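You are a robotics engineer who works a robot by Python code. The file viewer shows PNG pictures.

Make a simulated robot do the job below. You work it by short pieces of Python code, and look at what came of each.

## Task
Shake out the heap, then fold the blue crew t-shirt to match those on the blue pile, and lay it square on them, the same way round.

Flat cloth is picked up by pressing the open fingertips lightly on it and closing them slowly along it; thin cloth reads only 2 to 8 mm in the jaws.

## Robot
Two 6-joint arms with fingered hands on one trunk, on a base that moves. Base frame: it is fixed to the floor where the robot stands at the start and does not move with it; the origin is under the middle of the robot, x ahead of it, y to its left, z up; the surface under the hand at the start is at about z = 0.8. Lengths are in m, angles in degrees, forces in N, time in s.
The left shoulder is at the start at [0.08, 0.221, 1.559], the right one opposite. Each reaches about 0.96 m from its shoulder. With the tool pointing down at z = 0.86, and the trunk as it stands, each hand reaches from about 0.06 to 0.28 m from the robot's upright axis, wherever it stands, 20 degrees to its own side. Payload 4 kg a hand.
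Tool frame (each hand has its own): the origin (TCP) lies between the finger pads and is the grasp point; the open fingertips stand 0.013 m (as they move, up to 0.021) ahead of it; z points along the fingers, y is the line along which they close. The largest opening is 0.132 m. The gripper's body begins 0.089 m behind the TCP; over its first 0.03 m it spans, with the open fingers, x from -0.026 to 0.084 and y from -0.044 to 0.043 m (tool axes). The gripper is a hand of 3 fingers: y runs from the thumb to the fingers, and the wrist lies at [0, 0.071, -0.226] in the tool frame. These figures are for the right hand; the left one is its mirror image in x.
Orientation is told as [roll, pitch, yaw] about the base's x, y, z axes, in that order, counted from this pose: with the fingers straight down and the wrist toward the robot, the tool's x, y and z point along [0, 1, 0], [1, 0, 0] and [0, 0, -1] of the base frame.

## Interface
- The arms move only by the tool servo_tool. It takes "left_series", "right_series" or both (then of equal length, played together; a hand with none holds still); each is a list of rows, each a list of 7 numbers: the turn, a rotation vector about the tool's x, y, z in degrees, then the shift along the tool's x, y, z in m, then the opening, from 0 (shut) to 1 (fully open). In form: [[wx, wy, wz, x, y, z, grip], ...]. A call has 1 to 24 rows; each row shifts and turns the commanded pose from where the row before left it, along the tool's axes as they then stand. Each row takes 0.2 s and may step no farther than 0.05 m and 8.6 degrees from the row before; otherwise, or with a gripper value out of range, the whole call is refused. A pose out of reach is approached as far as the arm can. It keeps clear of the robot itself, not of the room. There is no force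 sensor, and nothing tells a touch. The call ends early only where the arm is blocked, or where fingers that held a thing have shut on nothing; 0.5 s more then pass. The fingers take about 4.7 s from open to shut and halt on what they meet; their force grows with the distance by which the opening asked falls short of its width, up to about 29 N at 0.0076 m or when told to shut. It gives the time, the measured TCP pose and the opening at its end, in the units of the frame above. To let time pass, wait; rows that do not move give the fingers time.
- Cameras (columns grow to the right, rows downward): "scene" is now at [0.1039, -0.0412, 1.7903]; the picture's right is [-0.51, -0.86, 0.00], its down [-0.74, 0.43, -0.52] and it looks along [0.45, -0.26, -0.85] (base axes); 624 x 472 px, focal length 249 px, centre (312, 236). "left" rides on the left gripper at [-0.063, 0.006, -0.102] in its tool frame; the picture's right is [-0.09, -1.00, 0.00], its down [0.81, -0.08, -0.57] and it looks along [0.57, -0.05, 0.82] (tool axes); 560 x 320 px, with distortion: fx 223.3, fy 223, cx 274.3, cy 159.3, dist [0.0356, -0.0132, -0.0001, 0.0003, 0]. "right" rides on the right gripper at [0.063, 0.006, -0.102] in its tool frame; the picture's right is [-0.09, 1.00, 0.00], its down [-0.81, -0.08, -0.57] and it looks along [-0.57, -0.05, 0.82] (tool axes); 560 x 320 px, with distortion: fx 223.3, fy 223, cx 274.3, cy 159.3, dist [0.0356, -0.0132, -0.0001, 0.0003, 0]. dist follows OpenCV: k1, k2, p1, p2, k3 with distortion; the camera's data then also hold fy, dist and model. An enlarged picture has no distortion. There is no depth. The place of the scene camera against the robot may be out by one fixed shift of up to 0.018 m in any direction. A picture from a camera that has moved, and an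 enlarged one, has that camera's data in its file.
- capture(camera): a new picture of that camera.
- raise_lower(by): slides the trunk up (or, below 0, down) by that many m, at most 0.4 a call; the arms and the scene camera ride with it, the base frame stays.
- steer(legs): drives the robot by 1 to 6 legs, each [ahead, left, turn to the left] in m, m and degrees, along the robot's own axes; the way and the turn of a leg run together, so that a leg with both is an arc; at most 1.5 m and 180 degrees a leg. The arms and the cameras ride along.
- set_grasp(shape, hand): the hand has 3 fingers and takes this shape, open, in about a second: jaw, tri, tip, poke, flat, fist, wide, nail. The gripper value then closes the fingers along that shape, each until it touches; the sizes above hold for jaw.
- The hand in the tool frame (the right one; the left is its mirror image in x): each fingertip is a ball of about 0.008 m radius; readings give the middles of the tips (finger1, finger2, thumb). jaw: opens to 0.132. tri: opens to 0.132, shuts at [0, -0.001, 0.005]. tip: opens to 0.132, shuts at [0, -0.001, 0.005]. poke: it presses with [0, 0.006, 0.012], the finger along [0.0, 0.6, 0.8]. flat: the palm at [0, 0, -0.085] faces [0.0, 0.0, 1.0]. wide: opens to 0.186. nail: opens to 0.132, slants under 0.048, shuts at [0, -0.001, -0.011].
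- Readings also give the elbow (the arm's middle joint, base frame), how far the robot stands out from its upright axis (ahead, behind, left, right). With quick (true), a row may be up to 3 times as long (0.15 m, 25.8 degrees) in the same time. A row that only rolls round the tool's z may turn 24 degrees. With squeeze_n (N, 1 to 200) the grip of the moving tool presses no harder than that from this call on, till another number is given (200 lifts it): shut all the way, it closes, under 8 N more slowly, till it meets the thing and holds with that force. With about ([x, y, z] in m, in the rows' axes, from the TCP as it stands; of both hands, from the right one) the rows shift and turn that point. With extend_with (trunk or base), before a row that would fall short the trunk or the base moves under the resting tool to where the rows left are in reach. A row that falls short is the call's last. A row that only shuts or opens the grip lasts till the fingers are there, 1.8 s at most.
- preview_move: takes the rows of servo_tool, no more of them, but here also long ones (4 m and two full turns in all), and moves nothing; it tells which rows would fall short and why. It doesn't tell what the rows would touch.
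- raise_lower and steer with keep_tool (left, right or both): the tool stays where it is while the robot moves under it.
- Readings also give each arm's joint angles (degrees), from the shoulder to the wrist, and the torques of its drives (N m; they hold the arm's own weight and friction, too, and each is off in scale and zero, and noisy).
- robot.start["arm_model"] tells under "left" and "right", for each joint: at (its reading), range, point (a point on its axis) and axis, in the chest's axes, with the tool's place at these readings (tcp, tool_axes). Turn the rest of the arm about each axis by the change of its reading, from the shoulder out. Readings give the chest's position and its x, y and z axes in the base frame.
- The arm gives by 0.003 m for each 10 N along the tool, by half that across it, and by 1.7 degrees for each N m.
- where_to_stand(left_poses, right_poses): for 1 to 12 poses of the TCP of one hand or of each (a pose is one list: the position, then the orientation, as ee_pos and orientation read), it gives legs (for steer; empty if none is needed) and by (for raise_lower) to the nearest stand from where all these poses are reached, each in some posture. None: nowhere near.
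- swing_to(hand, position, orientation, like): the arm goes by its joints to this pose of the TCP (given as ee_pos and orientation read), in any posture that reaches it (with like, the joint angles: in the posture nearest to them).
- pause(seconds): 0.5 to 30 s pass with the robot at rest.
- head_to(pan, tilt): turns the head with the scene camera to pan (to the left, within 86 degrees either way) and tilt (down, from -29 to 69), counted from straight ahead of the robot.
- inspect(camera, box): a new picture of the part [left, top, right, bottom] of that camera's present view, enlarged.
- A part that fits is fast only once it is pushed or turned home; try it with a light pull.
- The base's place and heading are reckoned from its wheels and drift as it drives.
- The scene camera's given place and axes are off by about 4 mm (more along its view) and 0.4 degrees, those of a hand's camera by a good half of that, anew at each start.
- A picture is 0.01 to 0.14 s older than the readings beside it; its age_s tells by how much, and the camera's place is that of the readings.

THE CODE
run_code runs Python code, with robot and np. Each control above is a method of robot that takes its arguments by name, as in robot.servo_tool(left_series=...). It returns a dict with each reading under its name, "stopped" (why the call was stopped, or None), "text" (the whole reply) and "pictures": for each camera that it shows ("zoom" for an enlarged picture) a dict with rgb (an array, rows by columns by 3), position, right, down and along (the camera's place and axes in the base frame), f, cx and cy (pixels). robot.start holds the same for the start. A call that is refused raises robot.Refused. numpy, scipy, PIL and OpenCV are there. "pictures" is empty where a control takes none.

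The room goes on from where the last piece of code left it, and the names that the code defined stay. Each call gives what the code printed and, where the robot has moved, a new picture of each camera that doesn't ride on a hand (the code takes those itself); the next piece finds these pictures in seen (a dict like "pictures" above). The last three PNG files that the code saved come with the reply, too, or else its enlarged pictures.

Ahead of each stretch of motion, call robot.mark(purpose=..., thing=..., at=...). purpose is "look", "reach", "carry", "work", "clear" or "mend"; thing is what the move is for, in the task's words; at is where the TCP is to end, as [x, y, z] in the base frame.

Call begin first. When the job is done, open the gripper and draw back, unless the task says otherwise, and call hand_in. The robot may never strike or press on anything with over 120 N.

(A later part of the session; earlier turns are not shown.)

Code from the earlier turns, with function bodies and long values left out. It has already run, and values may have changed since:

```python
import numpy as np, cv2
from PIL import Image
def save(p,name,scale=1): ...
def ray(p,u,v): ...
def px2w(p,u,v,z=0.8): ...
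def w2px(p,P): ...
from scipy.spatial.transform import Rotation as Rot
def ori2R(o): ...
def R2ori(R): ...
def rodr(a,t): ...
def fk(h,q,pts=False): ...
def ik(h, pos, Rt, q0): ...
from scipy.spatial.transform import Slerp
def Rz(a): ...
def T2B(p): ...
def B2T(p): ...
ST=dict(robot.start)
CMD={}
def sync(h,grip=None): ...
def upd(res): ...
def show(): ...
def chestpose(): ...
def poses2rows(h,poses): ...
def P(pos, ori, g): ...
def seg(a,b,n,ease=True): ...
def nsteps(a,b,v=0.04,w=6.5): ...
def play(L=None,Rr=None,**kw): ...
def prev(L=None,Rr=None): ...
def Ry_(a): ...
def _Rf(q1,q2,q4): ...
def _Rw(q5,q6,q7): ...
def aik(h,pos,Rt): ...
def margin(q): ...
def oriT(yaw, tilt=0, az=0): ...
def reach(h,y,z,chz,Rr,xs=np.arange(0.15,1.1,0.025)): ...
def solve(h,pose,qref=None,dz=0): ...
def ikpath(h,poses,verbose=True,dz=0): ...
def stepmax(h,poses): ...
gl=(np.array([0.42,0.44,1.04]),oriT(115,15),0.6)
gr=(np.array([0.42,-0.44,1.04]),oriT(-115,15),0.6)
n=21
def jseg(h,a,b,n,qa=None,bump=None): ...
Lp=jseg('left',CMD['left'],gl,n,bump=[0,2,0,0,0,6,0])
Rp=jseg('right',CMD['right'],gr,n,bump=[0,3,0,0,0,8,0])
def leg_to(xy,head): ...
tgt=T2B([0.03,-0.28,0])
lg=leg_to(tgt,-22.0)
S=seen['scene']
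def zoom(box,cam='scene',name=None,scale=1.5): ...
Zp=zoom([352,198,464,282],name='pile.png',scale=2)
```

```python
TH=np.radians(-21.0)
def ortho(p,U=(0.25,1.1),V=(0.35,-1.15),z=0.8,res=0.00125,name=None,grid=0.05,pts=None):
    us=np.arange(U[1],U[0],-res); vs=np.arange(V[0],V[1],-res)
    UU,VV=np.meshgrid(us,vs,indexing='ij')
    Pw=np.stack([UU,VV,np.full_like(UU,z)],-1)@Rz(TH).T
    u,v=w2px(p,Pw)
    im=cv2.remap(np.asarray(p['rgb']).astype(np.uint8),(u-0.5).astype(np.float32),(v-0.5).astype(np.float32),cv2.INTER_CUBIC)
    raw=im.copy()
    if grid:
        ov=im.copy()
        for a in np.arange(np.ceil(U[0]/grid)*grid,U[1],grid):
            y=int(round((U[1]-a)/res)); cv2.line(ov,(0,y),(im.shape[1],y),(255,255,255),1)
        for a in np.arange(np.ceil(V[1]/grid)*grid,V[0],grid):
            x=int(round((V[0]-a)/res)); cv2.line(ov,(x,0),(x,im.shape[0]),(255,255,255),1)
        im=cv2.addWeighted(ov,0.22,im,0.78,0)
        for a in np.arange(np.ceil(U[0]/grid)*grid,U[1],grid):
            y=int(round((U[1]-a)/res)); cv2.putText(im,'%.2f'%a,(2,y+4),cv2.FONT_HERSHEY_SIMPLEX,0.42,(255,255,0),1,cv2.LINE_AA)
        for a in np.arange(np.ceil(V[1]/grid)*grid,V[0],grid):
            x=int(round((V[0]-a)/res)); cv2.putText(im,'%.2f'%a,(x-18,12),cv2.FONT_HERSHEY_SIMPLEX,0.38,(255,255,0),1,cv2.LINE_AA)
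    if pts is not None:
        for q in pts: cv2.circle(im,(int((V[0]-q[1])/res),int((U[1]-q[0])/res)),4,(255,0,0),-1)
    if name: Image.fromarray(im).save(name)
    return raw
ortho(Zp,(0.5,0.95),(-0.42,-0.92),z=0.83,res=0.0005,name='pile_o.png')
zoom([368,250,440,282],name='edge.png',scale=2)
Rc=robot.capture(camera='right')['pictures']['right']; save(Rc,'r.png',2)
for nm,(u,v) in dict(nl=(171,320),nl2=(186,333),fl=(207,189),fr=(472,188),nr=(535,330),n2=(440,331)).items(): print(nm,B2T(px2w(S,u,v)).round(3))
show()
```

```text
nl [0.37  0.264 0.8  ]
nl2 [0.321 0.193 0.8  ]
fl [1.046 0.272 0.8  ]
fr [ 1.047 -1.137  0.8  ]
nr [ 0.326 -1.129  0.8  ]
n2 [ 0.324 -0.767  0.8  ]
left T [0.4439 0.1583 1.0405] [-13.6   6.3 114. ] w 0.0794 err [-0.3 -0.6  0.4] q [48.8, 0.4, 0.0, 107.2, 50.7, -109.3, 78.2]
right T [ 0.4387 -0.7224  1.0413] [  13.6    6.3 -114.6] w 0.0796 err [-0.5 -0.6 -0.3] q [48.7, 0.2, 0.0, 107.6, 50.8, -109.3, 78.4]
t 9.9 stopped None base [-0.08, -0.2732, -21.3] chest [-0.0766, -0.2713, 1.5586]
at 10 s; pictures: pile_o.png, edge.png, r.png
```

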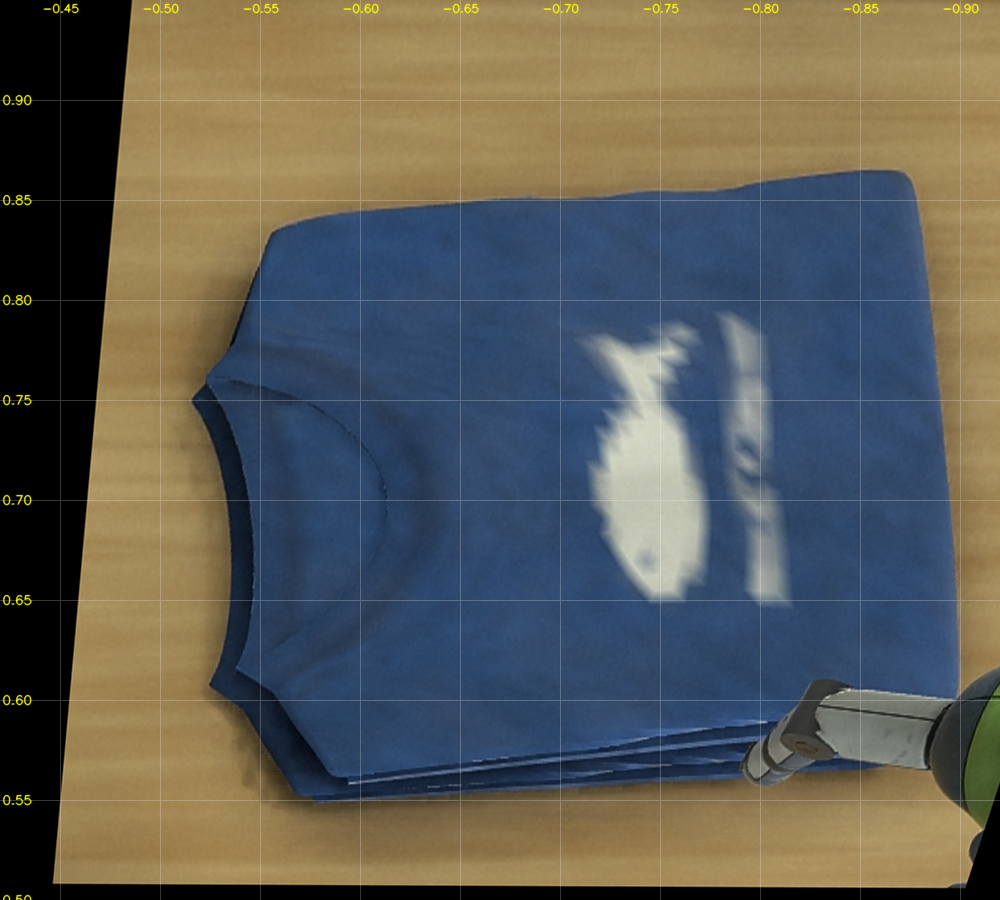

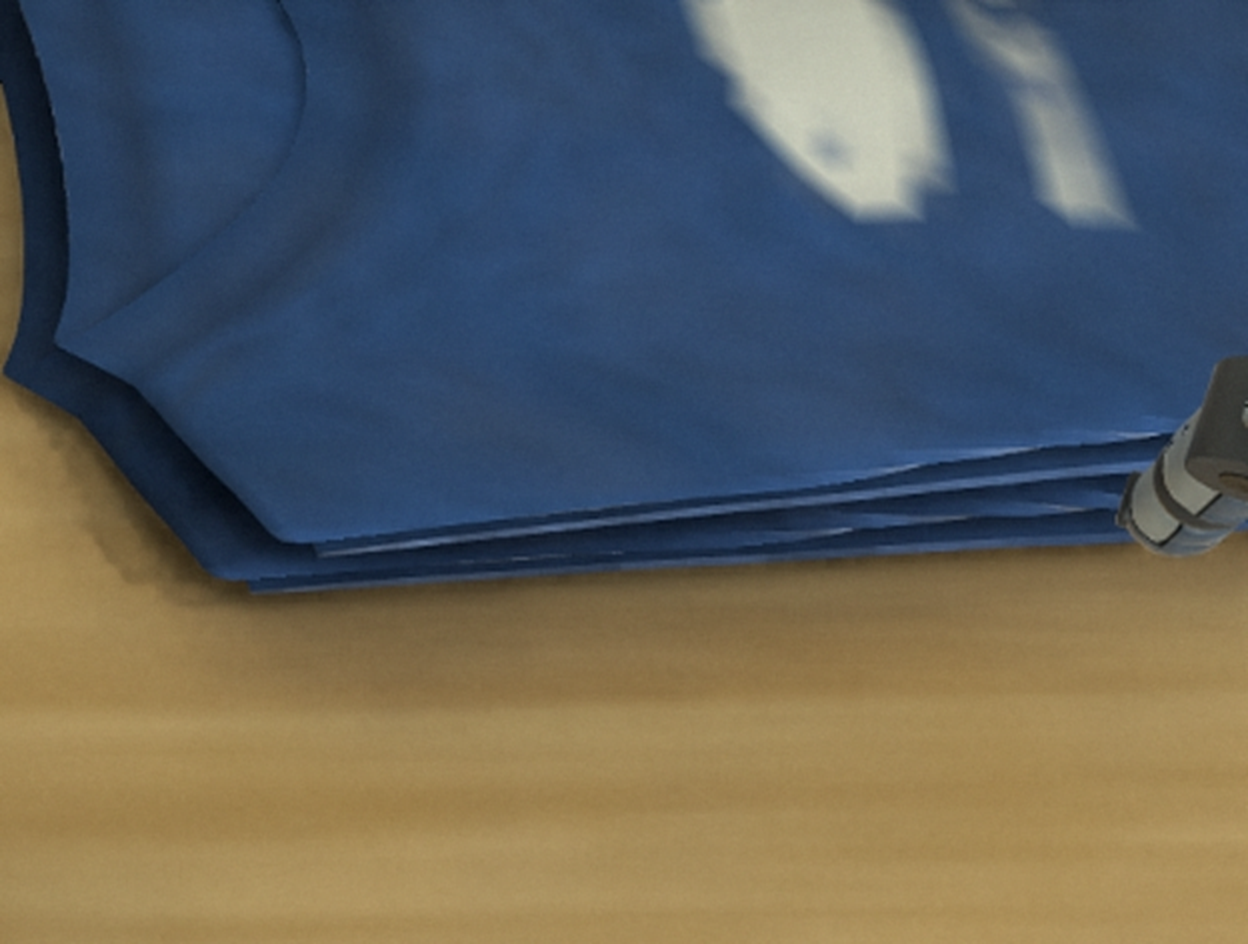

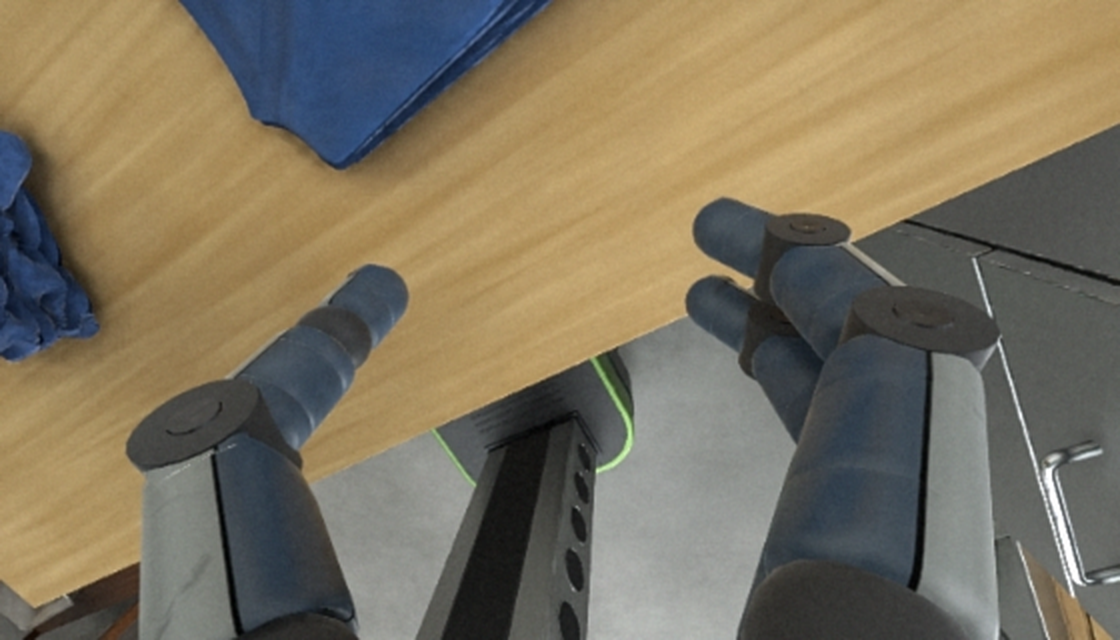

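```python
def zoomN(box,cam='scene',n=4,name=None,scale=2,gamma=None):
    acc=0
    for i in range(n):
        Z=robot.inspect(camera=cam,box=[int(b) for b in box])['pictures']['zoom']; acc=acc+np.asarray(Z['rgb'],float)
    Z=dict(Z); a=acc/n
    if gamma: a=255*np.clip(a/255*gamma[1],0,1)**gamma[0]
    Z['rgb']=a.astype(np.uint8)
    if name: save(Z,name,scale)
    return Z
Zh=zoomN([255,218,335,278],name='heap.png',gamma=(0.8,1.3))
def tips(h):
    Rr=ori2R(ST[h+'_orientation']); return np.array(ST[h+'_ee_pos'])+np.array(ST[h+'_fingertips'])@Rr.T
ims=[]
for h in ('left','right'):
    u,v=w2px(S,tips(h).mean(0)); Zf=zoomN([u-40,v-30,u+40,v+30],n=2)
    im=Zf['rgb'].copy(); uu,vv=w2px(Zf,tips(h)); d=(tips(h)-Zf['position'])@Zf['along']
    for a,b,dd in zip(uu,vv,d): cv2.circle(im,(int(a),int(b)),int(0.008*Zf['f']/dd),(255,0,0),1)
    ims.append(im); print(h,np.c_[uu,vv].round(1),Zf['f'],d.round(3))
Image.fromarray(np.hstack(ims)).save('tips.png')
Lc=robot.capture(camera='left')['pictures']['left']; save(Lc,'l.png',2)
```

```text
left [[232.4 245. ]
 [249.6 300.4]
 [467.8 172.5]] 1941.2 [0.801 0.795 0.81 ]
right [[402.4 248.7]
 [388.6 299.1]
 [169.4 173.8]] 1941.2 [0.8   0.794 0.808]
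at 10 s; pictures: heap.png, tips.png, l.png
```

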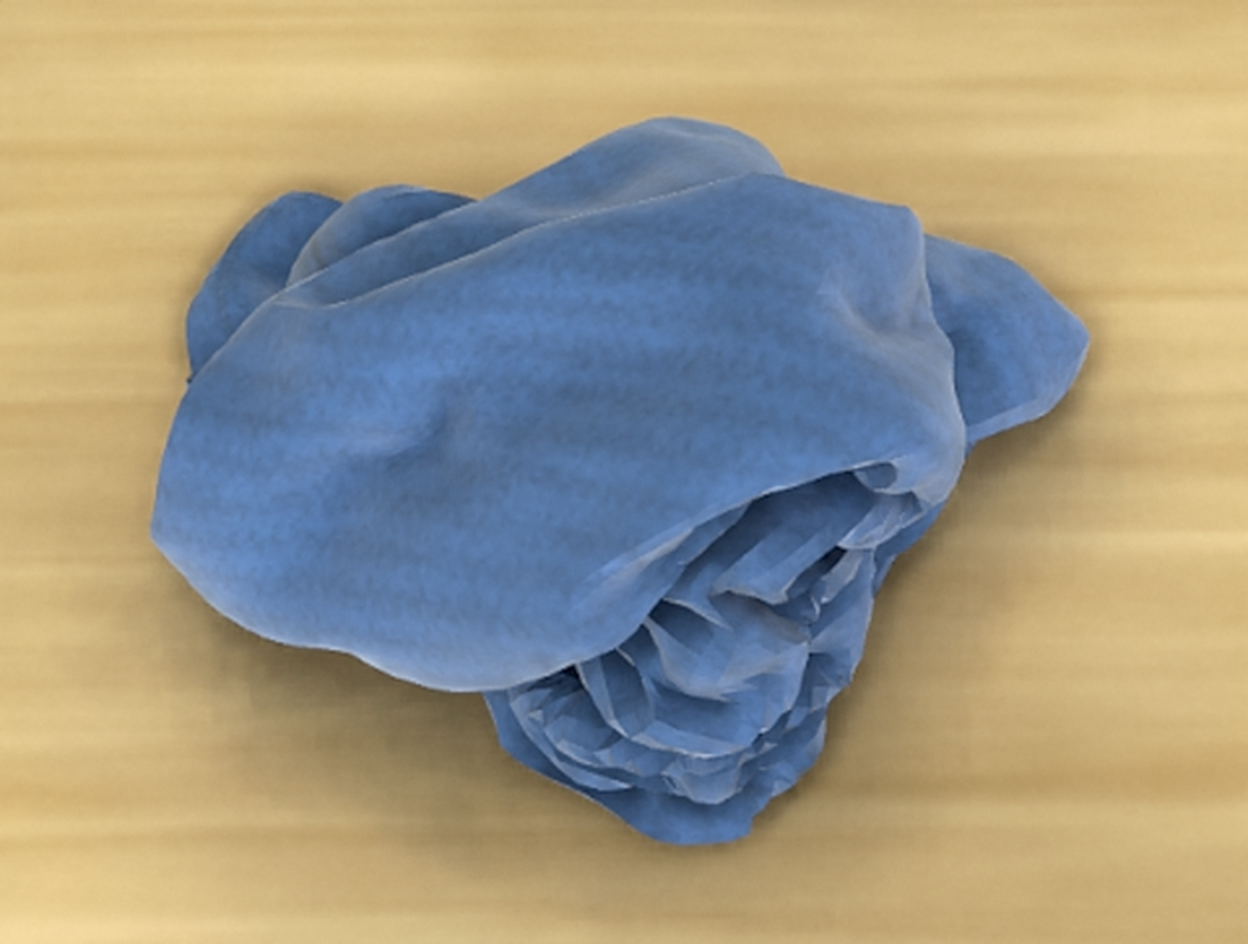

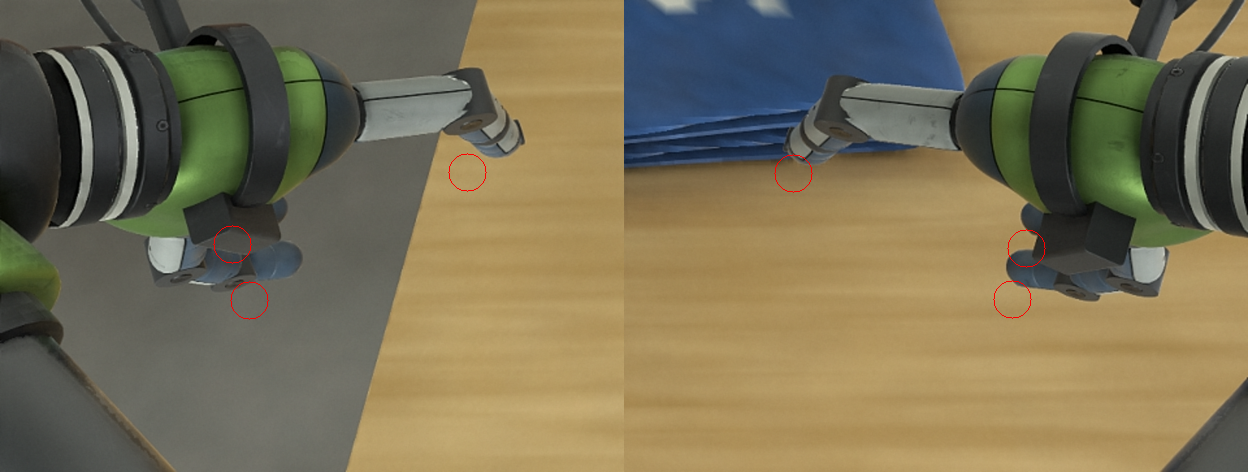

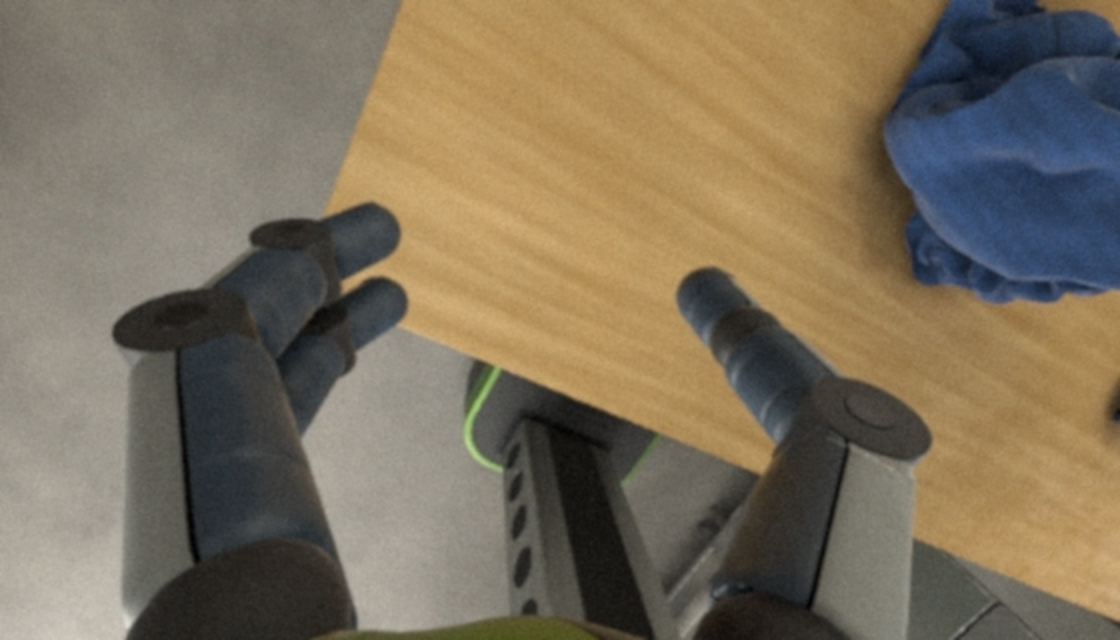

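```python
CAMOFF=np.array([-0.0153,0.0094,-0.0004])
def fix(p):
    p=dict(p)
    if not p.get('fixed'):
        p['position']=np.array(p['position'])+Rz(np.radians(ST['robot x, y, heading'][2]))@CAMOFF; p['fixed']=True
    return p
_zoomN=zoomN
def zoomN(box,cam='scene',n=3,name=None,scale=2,gamma=None):
    Z=_zoomN(box,cam,n,name,scale,gamma)
    return fix(Z) if cam=='scene' else Z
def cap(cam,n=3,name=None,scale=2,gamma=None):
    acc=0
    for i in range(n):
        Z=robot.capture(camera=cam)['pictures'][cam]; acc=acc+np.asarray(Z['rgb'],float)
    Z=dict(Z); a=acc/n
    if gamma: a=255*np.clip(a/255*gamma[1],0,1)**gamma[0]
    Z['rgb']=a.astype(np.uint8)
    if name: save(Z,name,scale)
    return fix(Z) if cam=='scene' else Z
def tri(*obs):
    A=np.zeros((3,3)); b=np.zeros(3); ls=[]
    for p,u,v in obs:
        d=ray(p,u,v); d/=np.linalg.norm(d); M=np.eye(3)-np.outer(d,d); A+=M; b+=M@p['position']; ls.append((M,p['position']))
    X=np.linalg.solve(A,b); return B2T(X).round(4),[round(float(np.linalg.norm(M@(X-o))),4) for M,o in ls]
Lc=cap('left',6); Rc=cap('right',6)
Za=zoomN([170,220,290,335],n=6); Zb=zoomN([320,250,440,340],n=6)
def hp(im):
    g=cv2.cvtColor(im,cv2.COLOR_RGB2GRAY).astype(np.float32); return cv2.GaussianBlur(g,(0,0),1.5)-cv2.GaussianBlur(g,(0,0),10)
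for nm,A,B,U,V in (('left',Za,Lc,(0.46,0.62),(0.15,0.02)),('right',Zb,Rc,(0.44,0.53),(-0.42,-0.66))):
    out=[]
    for z in np.arange(0.77,0.83,0.003):
        a=hp(ortho(A,U,V,z,0.001,grid=0))[10:-10,10:-10]; b=hp(ortho(B,U,V,z,0.001,grid=0))[10:-10,10:-10]
        out.append((round(z,3),round(float((a*b).sum()/np.sqrt((a*a).sum()*(b*b).sum())),2)))
    print(nm,[(float(a),b) for a,b in out])
S=cap('scene')
Zt=zoomN([160,130,550,425])
a=ortho(Zt,(0.25,0.9),(0.32,-0.8),0.8,0.001,grid=0); b=ortho(Lc,(0.25,0.9),(0.32,-0.8),0.8,0.001,grid=0); c=ortho(Rc,(0.25,0.9),(0.32,-0.8),0.8,0.001,grid=0)
Image.fromarray(((a.astype(int)+b)//2).astype(np.uint8)).save('ab.png'); Image.fromarray(((a.astype(int)+c)//2).astype(np.uint8)).save('ac.png')
```

```text
left [(0.77, -0.09), (0.773, -0.07), (0.776, -0.04), (0.779, -0.01), (0.782, 0.02), (0.785, 0.05), (0.788, 0.07), (0.791, 0.11), (0.794, 0.14), (0.797, 0.16), (0.8, 0.18), (0.803, 0.2), (0.806, 0.21), (0.809, 0.22), (0.812, 0.23), (0.815, 0.23), (0.818, 0.21), (0.821, 0.19), (0.824, 0.17), (0.827, 0.15)]
right [(0.77, 0.17), (0.773, 0.23), (0.776, 0.29), (0.779, 0.33), (0.782, 0.36), (0.785, 0.39), (0.788, 0.39), (0.791, 0.37), (0.794, 0.33), (0.797, 0.28), (0.8, 0.21), (0.803, 0.14), (0.806, 0.07), (0.809, 0.01), (0.812, -0.06), (0.815, -0.13), (0.818, -0.19), (0.821, -0.24), (0.824, -0.28), (0.827, -0.31)]
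at 10 s; pictures: ab.png, ac.png
```

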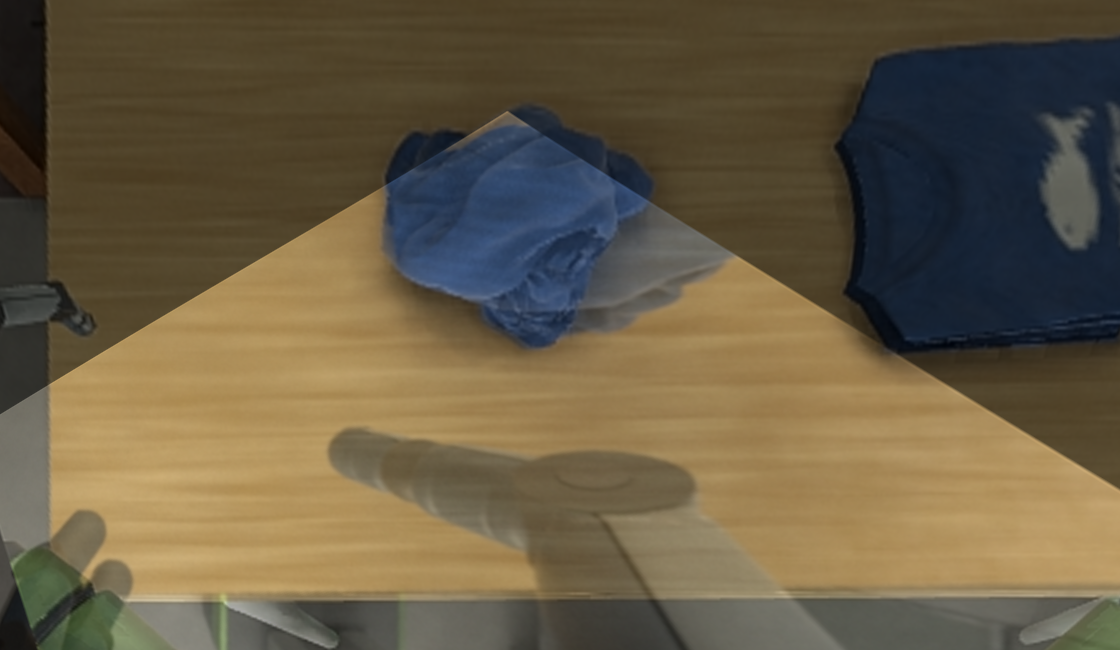

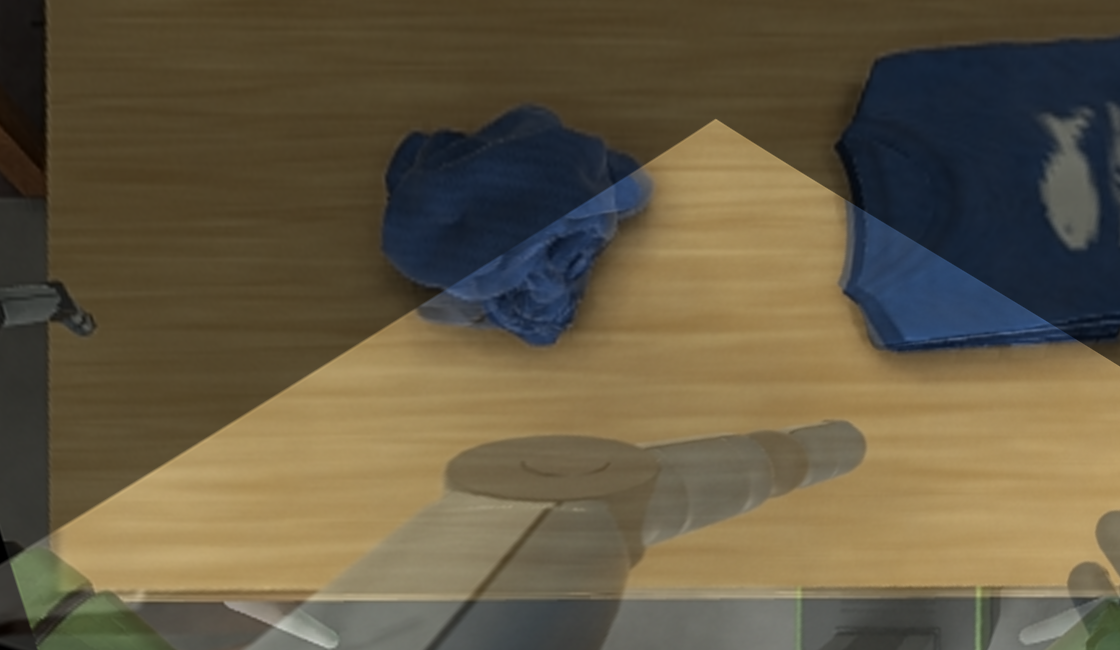

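```python
Zh=fix(Zh)
ZL=zoomN([420,0,560,160],'left',n=6,name='l.png',scale=2,gamma=(0.8,1.3))
ZR=zoomN([0,50,120,200],'right',n=6,name='r.png',scale=2,gamma=(0.8,1.3))
print(ZL['rgb'].shape,ZR['rgb'].shape)
print('left corner',tri((Zh,155/2,530/2),(Lc,888/2,135/2)))
print('right tip',tri((Zh,1088/2,340/2),(Rc,15/2,133/2)))
print('near tip',tri((Zh,700/2,840/2),(Rc,97/2,328/2)))
a=ortho(Zh,(0.5,0.82),(-0.02,-0.38),0.87,0.0005,name='ho.png')
```

```text
(318, 560, 3) (318, 560, 3)
left corner (array([ 0.6234, -0.0688,  0.8306]), [0.0108, 0.0108])
right tip (array([ 0.7083, -0.3332,  0.8113]), [0.0002, 0.0002])
near tip (array([ 0.56  , -0.2211,  0.7919]), [0.0018, 0.0018])
at 10 s; pictures: l.png, r.png, ho.png
```

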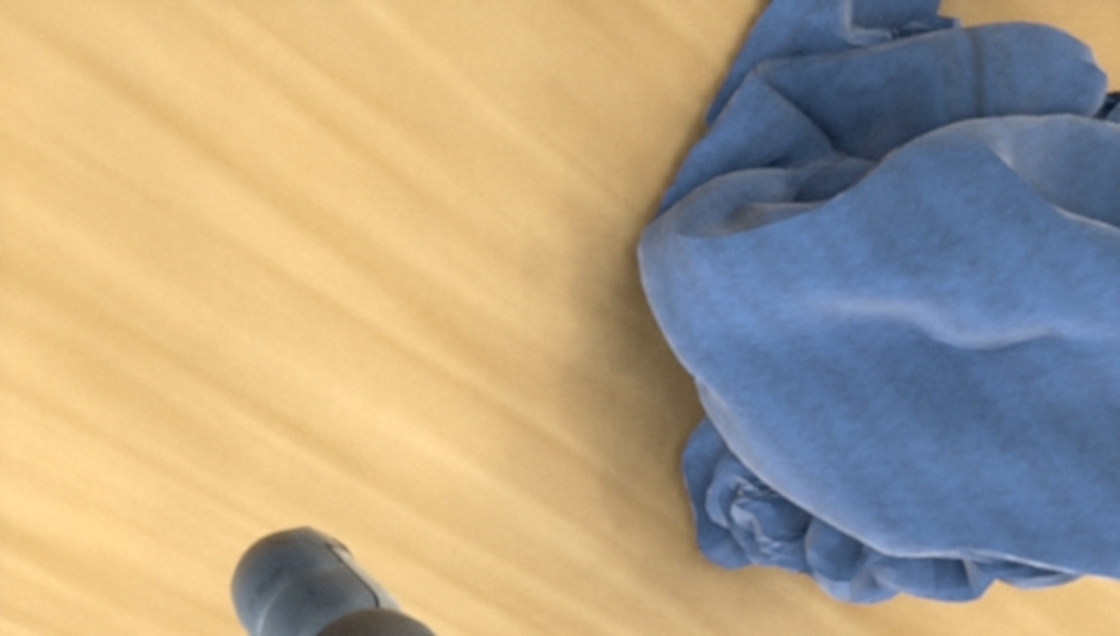

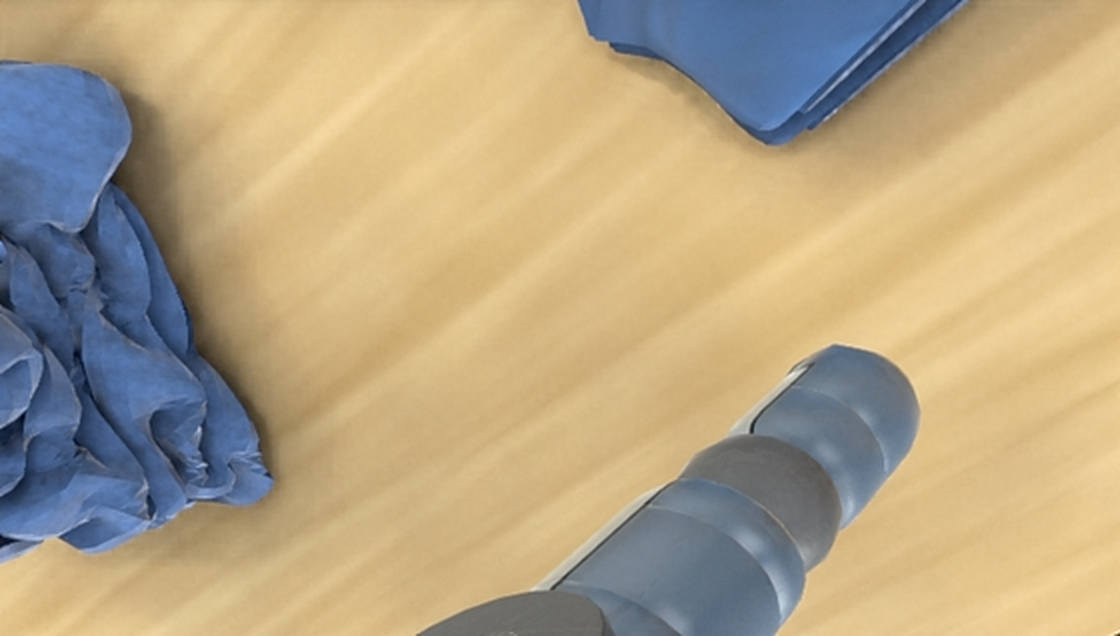

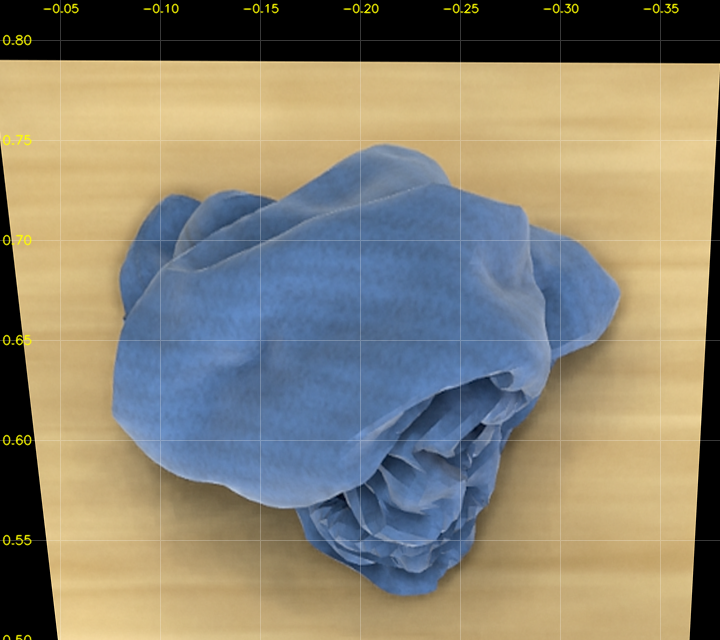

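```python
print('dimple',tri((Zh,440/2,435/2),(ZL,975/2,340/2)))
print('dimple end',tri((Zh,330/2,460/2),(ZL,800/2,305/2)))
print('crease',tri((Zh,280/2,300/2),(ZL,990/2,145/2)))
print('edge',tri((Zh,350/2,652/2),(ZL,697/2,378/2)))
show()
for yaw,tilt in((115,15),(130,15),(130,25),(110,25)):
    for z in (0.84,0.95):
        q=solve('left',P([0.64,-0.18,z],oriT(yaw,tilt),0.6)); print(yaw,tilt,z,None if q is None else (q.round(0),round(margin(q))))
for pos,R_ in (([0.60,-0.15,1.2],oriT(100,55,-15)),([0.60,-0.15,1.5],oriT(70,80,-20)),([0.58,-0.15,1.62],oriT(70,90,-20)),([0.6,-0.15,1.65],oriT(60,100,-30))):
    q=solve('left',P(pos,R_,0)); print(pos,None if q is None else (q.round(0),round(margin(q))))
```

```text
dimple (array([ 0.6371, -0.153 ,  0.8773]), [0.0018, 0.0018])
dimple end (array([ 0.637 , -0.1191,  0.8469]), [0.0103, 0.0103])
crease (array([ 0.6797, -0.1066,  0.8759]), [0.003, 0.003])
edge (array([ 0.6004, -0.1241,  0.8193]), [0.0023, 0.0023])
left T [0.4439 0.1583 1.0405] [-13.6   6.3 114. ] w 0.0794 err [-0.3 -0.6  0.4] q [48.8, 0.4, 0.0, 107.2, 50.7, -109.3, 78.2]
right T [ 0.4387 -0.7224  1.0413] [  13.6    6.3 -114.6] w 0.0796 err [-0.5 -0.6 -0.3] q [48.7, 0.2, 0.0, 107.6, 50.8, -109.3, 78.4]
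t 9.9 stopped None base [-0.08, -0.2732, -21.3] chest [-0.0766, -0.2713, 1.5586]
115 15 0.84 (array([ -7.,  18.,   0.,  50.,  52., -42.,  85.]), 48)
115 15 0.95 (array([ -7.,  12.,   0.,  78.,  38., -58., 105.]), 57)
130 15 0.84 (array([ -8.,  16.,   0.,  53.,  50., -31.,  99.]), 51)
130 15 0.95 (array([ -8.,   9.,   0.,  80.,  32., -48., 121.]), 51)
130 25 0.84 (array([ -9.,  11.,   0.,  55.,  67., -24.,  78.]), 53)
130 25 0.95 (array([ -9.,   4.,   0.,  83.,  38., -37., 112.]), 60)
110 25 0.84 (array([ -7.,  14.,   0.,  53.,  60., -38.,  69.]), 51)
110 25 0.95 (array([ -7.,   7.,   0.,  81.,  43., -52.,  92.]), 63)
[0.6, -0.15, 1.2] (array([  4.,  -6.,   0., 123.,  61., -67.,  77.]), 24)
[0.6, -0.15, 1.5] (array([ 10.,  22.,   0., 140.,  69., -91.,  79.]), 7)
[0.58, -0.15, 1.62] (array([ 11.,  36.,   0., 143.,  70., -90.,  89.]), 4)
[0.6, -0.15, 1.65] (array([ 14.,  36.,   0., 133.,  86., -81.,  73.]), 14)
at 10 s; pictures: none, as the robot has not moved
```

```python
from scipy.interpolate import PchipInterpolator, CubicSpline
from scipy.spatial.transform import RotationSpline
def curve(wps,N=400):
    # smooth dense curve through poses; returns callable on [0,1] and knots
    ps=np.array([w[0] for w in wps]); Rs=Rot.from_matrix([w[1] for w in wps]); gs=np.array([w[2] for w in wps],float)
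    return ps,Rs,gs
def path(wL=None,wR=None,v=0.04,w=7.0,ease=0.45,n=None):
    W={h:[tuple(CMD[h])]+list(x) for h,x in (('left',wL),('right',wR)) if x is not None}
    K=len(next(iter(W.values())))
    d=np.zeros(K-1)
    for h,x in W.items():
        for i in range(K-1):
            d[i]=max(d[i],np.linalg.norm(x[i+1][0]-x[i][0])/v,np.degrees(Rot.from_matrix(x[i][1].T@x[i+1][1]).magnitude())/w,1e-3)
    t=np.r_[0,np.cumsum(d)]; F={}
    for h,x in W.items():
        ps,Rs,gs=curve(x); F[h]=(PchipInterpolator(t,ps),Slerp(t,Rs),PchipInterpolator(t,gs))
    tt=np.linspace(0,t[-1],600); ds=np.zeros(599)
    for h,(fp,fr,fg) in F.items():
        a=np.linalg.norm(np.diff(fp(tt),axis=0),axis=1)/v; rr=fr(tt); b=np.degrees((rr[:-1].inv()*rr[1:]).magnitude())/w
        ds=np.maximum(ds,np.maximum(a,b))
    s=np.r_[0,np.cumsum(ds+1e-9)]
    if n is None: n=max(1,int(np.ceil(s[-1]+ (1.5 if ease else 0))))
    prof=np.ones(n)
    if ease and n>=4: prof[0]=prof[-1]=ease; prof[1]=prof[-2]=(1+ease)/2+0.1
    si=np.cumsum(prof)/prof.sum()*s[-1]; ti=np.clip(np.interp(si,s,tt),0,t[-1]); ti[-1]=t[-1]
    out={h:[(fp(a),fr(a).as_matrix(),float(fg(a))) for a in ti] for h,(fp,fr,fg) in F.items()}
    return out.get('left'),out.get('right')
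def check(L,Rr,dz=0):
    ok=True
    for h,s in (('left',L),('right',Rr)):
        if s is not None:
            o=ikpath(h,s,dz=dz); print('  n',len(s),'step',stepmax(h,s))
            if any(q is None or margin(q)<0 for q in o): ok=False
    return ok
def hold(h,g,n=1): return [(CMD[h][0],CMD[h][1],g)]*n
def grip(gl=None,gr=None,n=1,**kw):
    return play(hold('left',gl,n) if gl is not None else None,hold('right',gr,n) if gr is not None else None,**kw)
def mark(purpose,thing,at): robot.mark(purpose=purpose,thing=thing,at=[float(x) for x in T2B(at)])
Rg=oriT(120,15)
Lp,_=path([P([0.63,-0.14,0.97],Rg,0.6),P([0.655,-0.185,0.90],Rg,0.6),P([0.66,-0.19,0.855],Rg,0.6)])
if check(Lp,None):
    mark('reach','the heap',[0.66,-0.19,0.855]); play(Lp); show()
    cap('left',name='l0.png')
    grip(gl=0,n=2); show(); print(ST['left_fingertips'])
    cap('left',name='l.png')
```

```text
left margins [8, 12, 17, 23, 28, 33, 38, 44, 49, 55, 61, 64, 54, 47] maxjump 10.3 end q [ -8.  20.   0.  49.  50. -39.  92.]
  n 14 step (np.float64(0.7), np.float64(0.04))
left T [ 0.6604 -0.1913  0.8566] [-13.2   7.5 119.2] w 0.0787 err [-0.1 -1.4  1.6] q [-8.2, 18.7, 0.0, 51.8, 48.4, -39.4, 93.7]
right T [ 0.4384 -0.723   1.041 ] [  13.6    6.4 -114.6] w 0.0796 err [-1.  -1.1 -0.6] q [48.8, 0.1, 0.0, 107.7, 50.9, -109.3, 78.3]
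t 13.3 stopped None base [-0.08, -0.2732, -21.3] chest [-0.0766, -0.2725, 1.5587]
left T [ 0.6598 -0.1906  0.856 ] [-13.1   7.4 119.2] w 0.0171 err [-0.4 -0.5  1. ] q [-8.2, 18.6, 0.0, 51.9, 48.4, -39.5, 93.7]
right T [ 0.4387 -0.723   1.0412] [  13.6    6.4 -114.6] w 0.0796 err [-0.7 -1.2 -0.4] q [48.8, 0.1, 0.0, 107.7, 50.9, -109.4, 78.4]
t 18.5 stopped None base [-0.08, -0.2732, -21.3] chest [-0.0763, -0.2724, 1.5586]
[[-0.0113, -0.0026, 0.0029], [0.0123, -0.0027, 0.0027], [-0.0005, -0.0301, 0.0018]]
at 19 s; pictures: scene, l0.png, l.png
```

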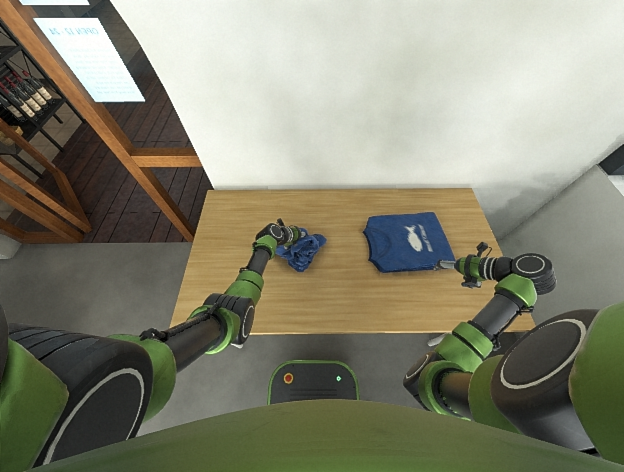

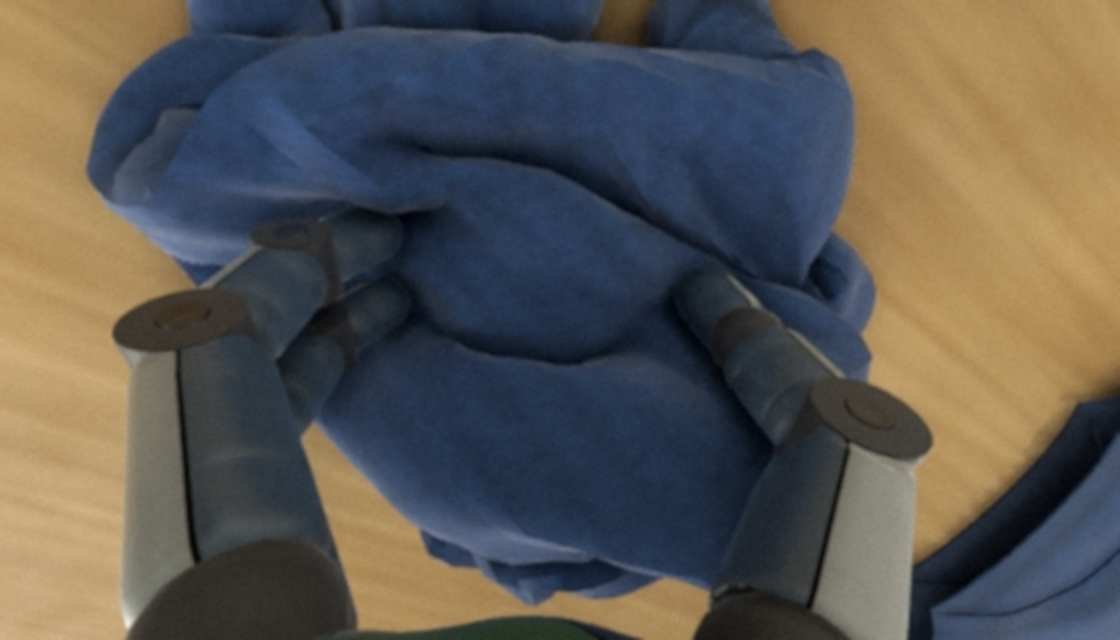

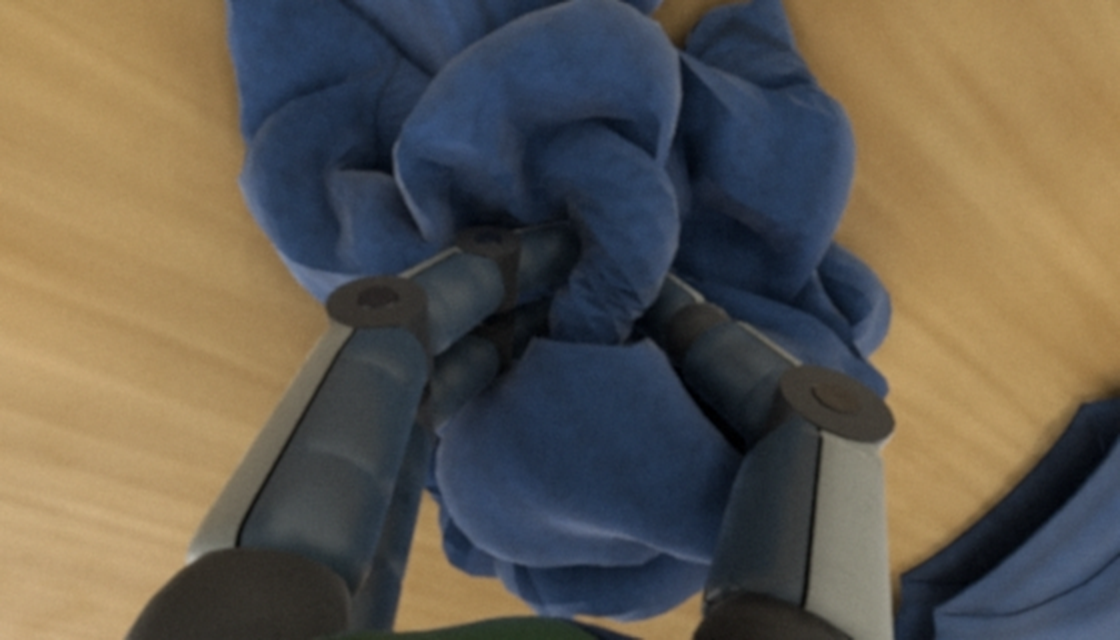

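```python
Rh=oriT(65,90,-25)
Lp,_=path([P([0.65,-0.18,1.0],oriT(115,25,-5),0),P([0.62,-0.17,1.25],oriT(95,55,-15),0),P([0.62,-0.17,1.5],oriT(72,80,-22),0),P([0.62,-0.17,1.62],Rh,0)],v=0.046,w=8)
if check(Lp,None):
    mark('work','the heap (lift and shake out)',[0.62,-0.17,1.62]); play(Lp); show(); print(ST['left_fingertips'])
    zoomN([200,10,420,290],name='z.png',gamma=(0.8,1.3))
    cap('left',name='l.png')
```

```text
left margins [55, 66, 64, 59, 50, 42, 36, 30, 25, 21, 18, 15, 13, 12, 11, 11, 12, 12, 13] maxjump 11.1 end q [  9.  38.   0. 134.  74. -88.  82.]
  n 19 step (np.float64(6.2), np.float64(0.044))
left T [ 0.6196 -0.1714  1.6204] [-89.9   0.   65. ] w 0.0157 err [-0.9 -1.2  0.4] q [8.6, 38.1, 0.0, 134.9, 73.4, -88.0, 83.3]
right T [ 0.4387 -0.7227  1.0412] [  13.6    6.3 -114.6] w 0.0796 err [-0.6 -0.9 -0.4] q [48.8, 0.1, 0.0, 107.7, 50.9, -109.4, 78.4]
t 23.6 stopped None base [-0.08, -0.2732, -21.3] chest [-0.0756, -0.2722, 1.5586]
[[-0.0113, -0.0026, 0.0029], [0.0121, -0.0062, 0.0016], [-0.0004, -0.0288, 0.0017]]
at 25 s; pictures: scene, z.png, l.png
```

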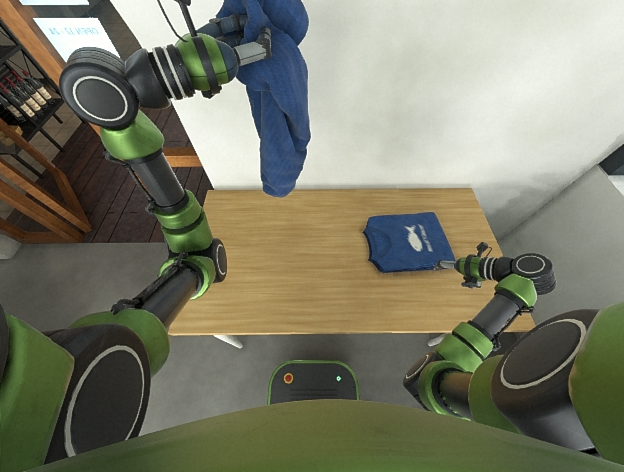

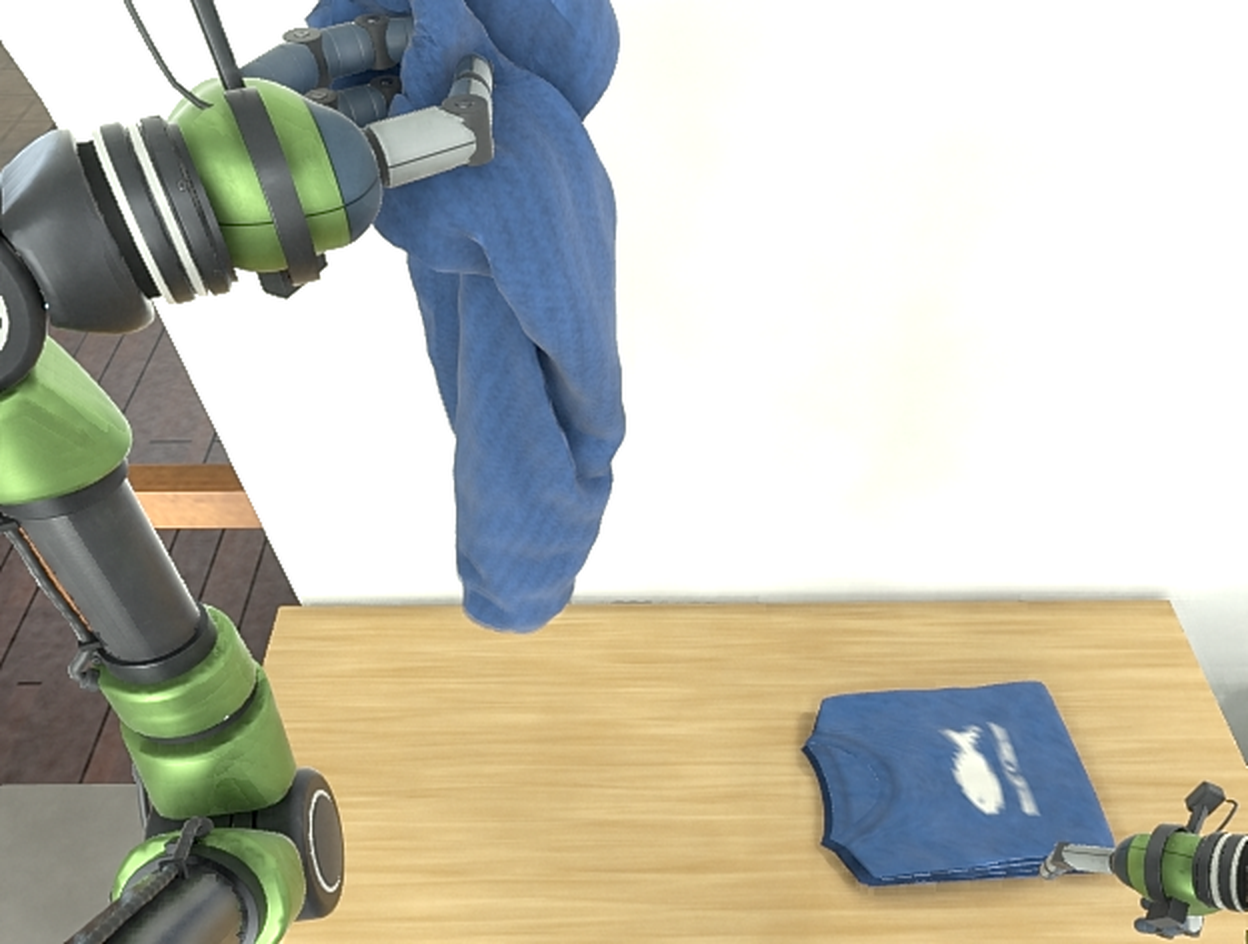

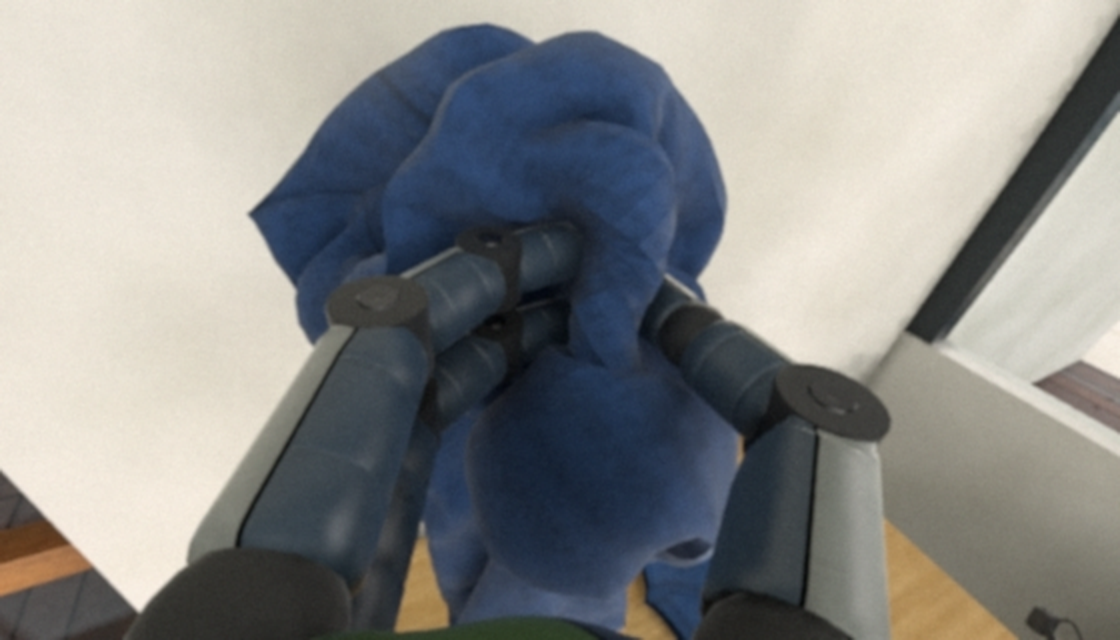

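```python
def offs(h,ds,rots=None):
    p,Rr,g=CMD[h]; return [(p+T2B(d),Rr if rots is None else Rz(TH)@rots[i]@Rz(-TH)@Rr,g) for i,d in enumerate(ds)]
ds=[[0,0,-0.14],[0,0,-0.28],[0,0,-0.28],[0,0,-0.14],[0,0,0],[0,0,0],[0,0,-0.14],[0,0,-0.28],[0,0,-0.14],[0,0,0],[0,0,-0.14],[0,0,-0.28],[0,0,-0.14],[0,0,-0.06],[0,0,-0.1]]
ds=[[0,0,-0.14],[0,0,-0.22],[0,0,-0.22],[0,0,-0.08],[0,0,-0.08],[0,0,-0.22],[0,0,-0.22],[0,0,-0.08],[0,0,-0.22],[0,0,-0.08],[0,0,-0.22],[0,0,-0.08],[0,0,-0.1],[0,0,-0.1]]
Lp=offs('left',ds)
if check(Lp,None):
    mark('work','the heap (shake out)',[0.62,-0.17,1.52]); t0=ST['t']; play(Lp,quick=True); show(); print(ST['left_fingertips'])
    zoomN([180,30,420,290],name='z.png',gamma=(0.8,1.3))
    cap('left',name='l.png')
```

```text
left margins [14, 18, 18, 12, 12, 18, 18, 12, 18, 12, 18, 12, 12, 12] maxjump 24.8 end q [  8.  21.   0. 135.  75. -83.  67.]
  n 14 step (np.float64(0.0), np.float64(0.14))
left T [ 0.6189 -0.1713  1.52  ] [-89.9   0.   65. ] w 0.0155 err [-1.5 -0.8  0. ] q [8.6, 21.1, 0.0, 135.4, 74.6, -83.5, 67.4]
right T [ 0.4382 -0.7227  1.0413] [  13.7    6.3 -114.6] w 0.0796 err [-1.1 -0.7 -0.3] q [48.7, 0.1, 0.0, 107.6, 50.9, -109.3, 78.4]
t 29.0 stopped None base [-0.0801, -0.2731, -21.3] chest [-0.077, -0.2717, 1.5586]
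[[-0.0119, -0.0047, 0.0023], [0.0117, -0.0063, 0.0016], [-0.0004, -0.0288, 0.0017]]
at 30 s; pictures: scene, z.png, l.png
```

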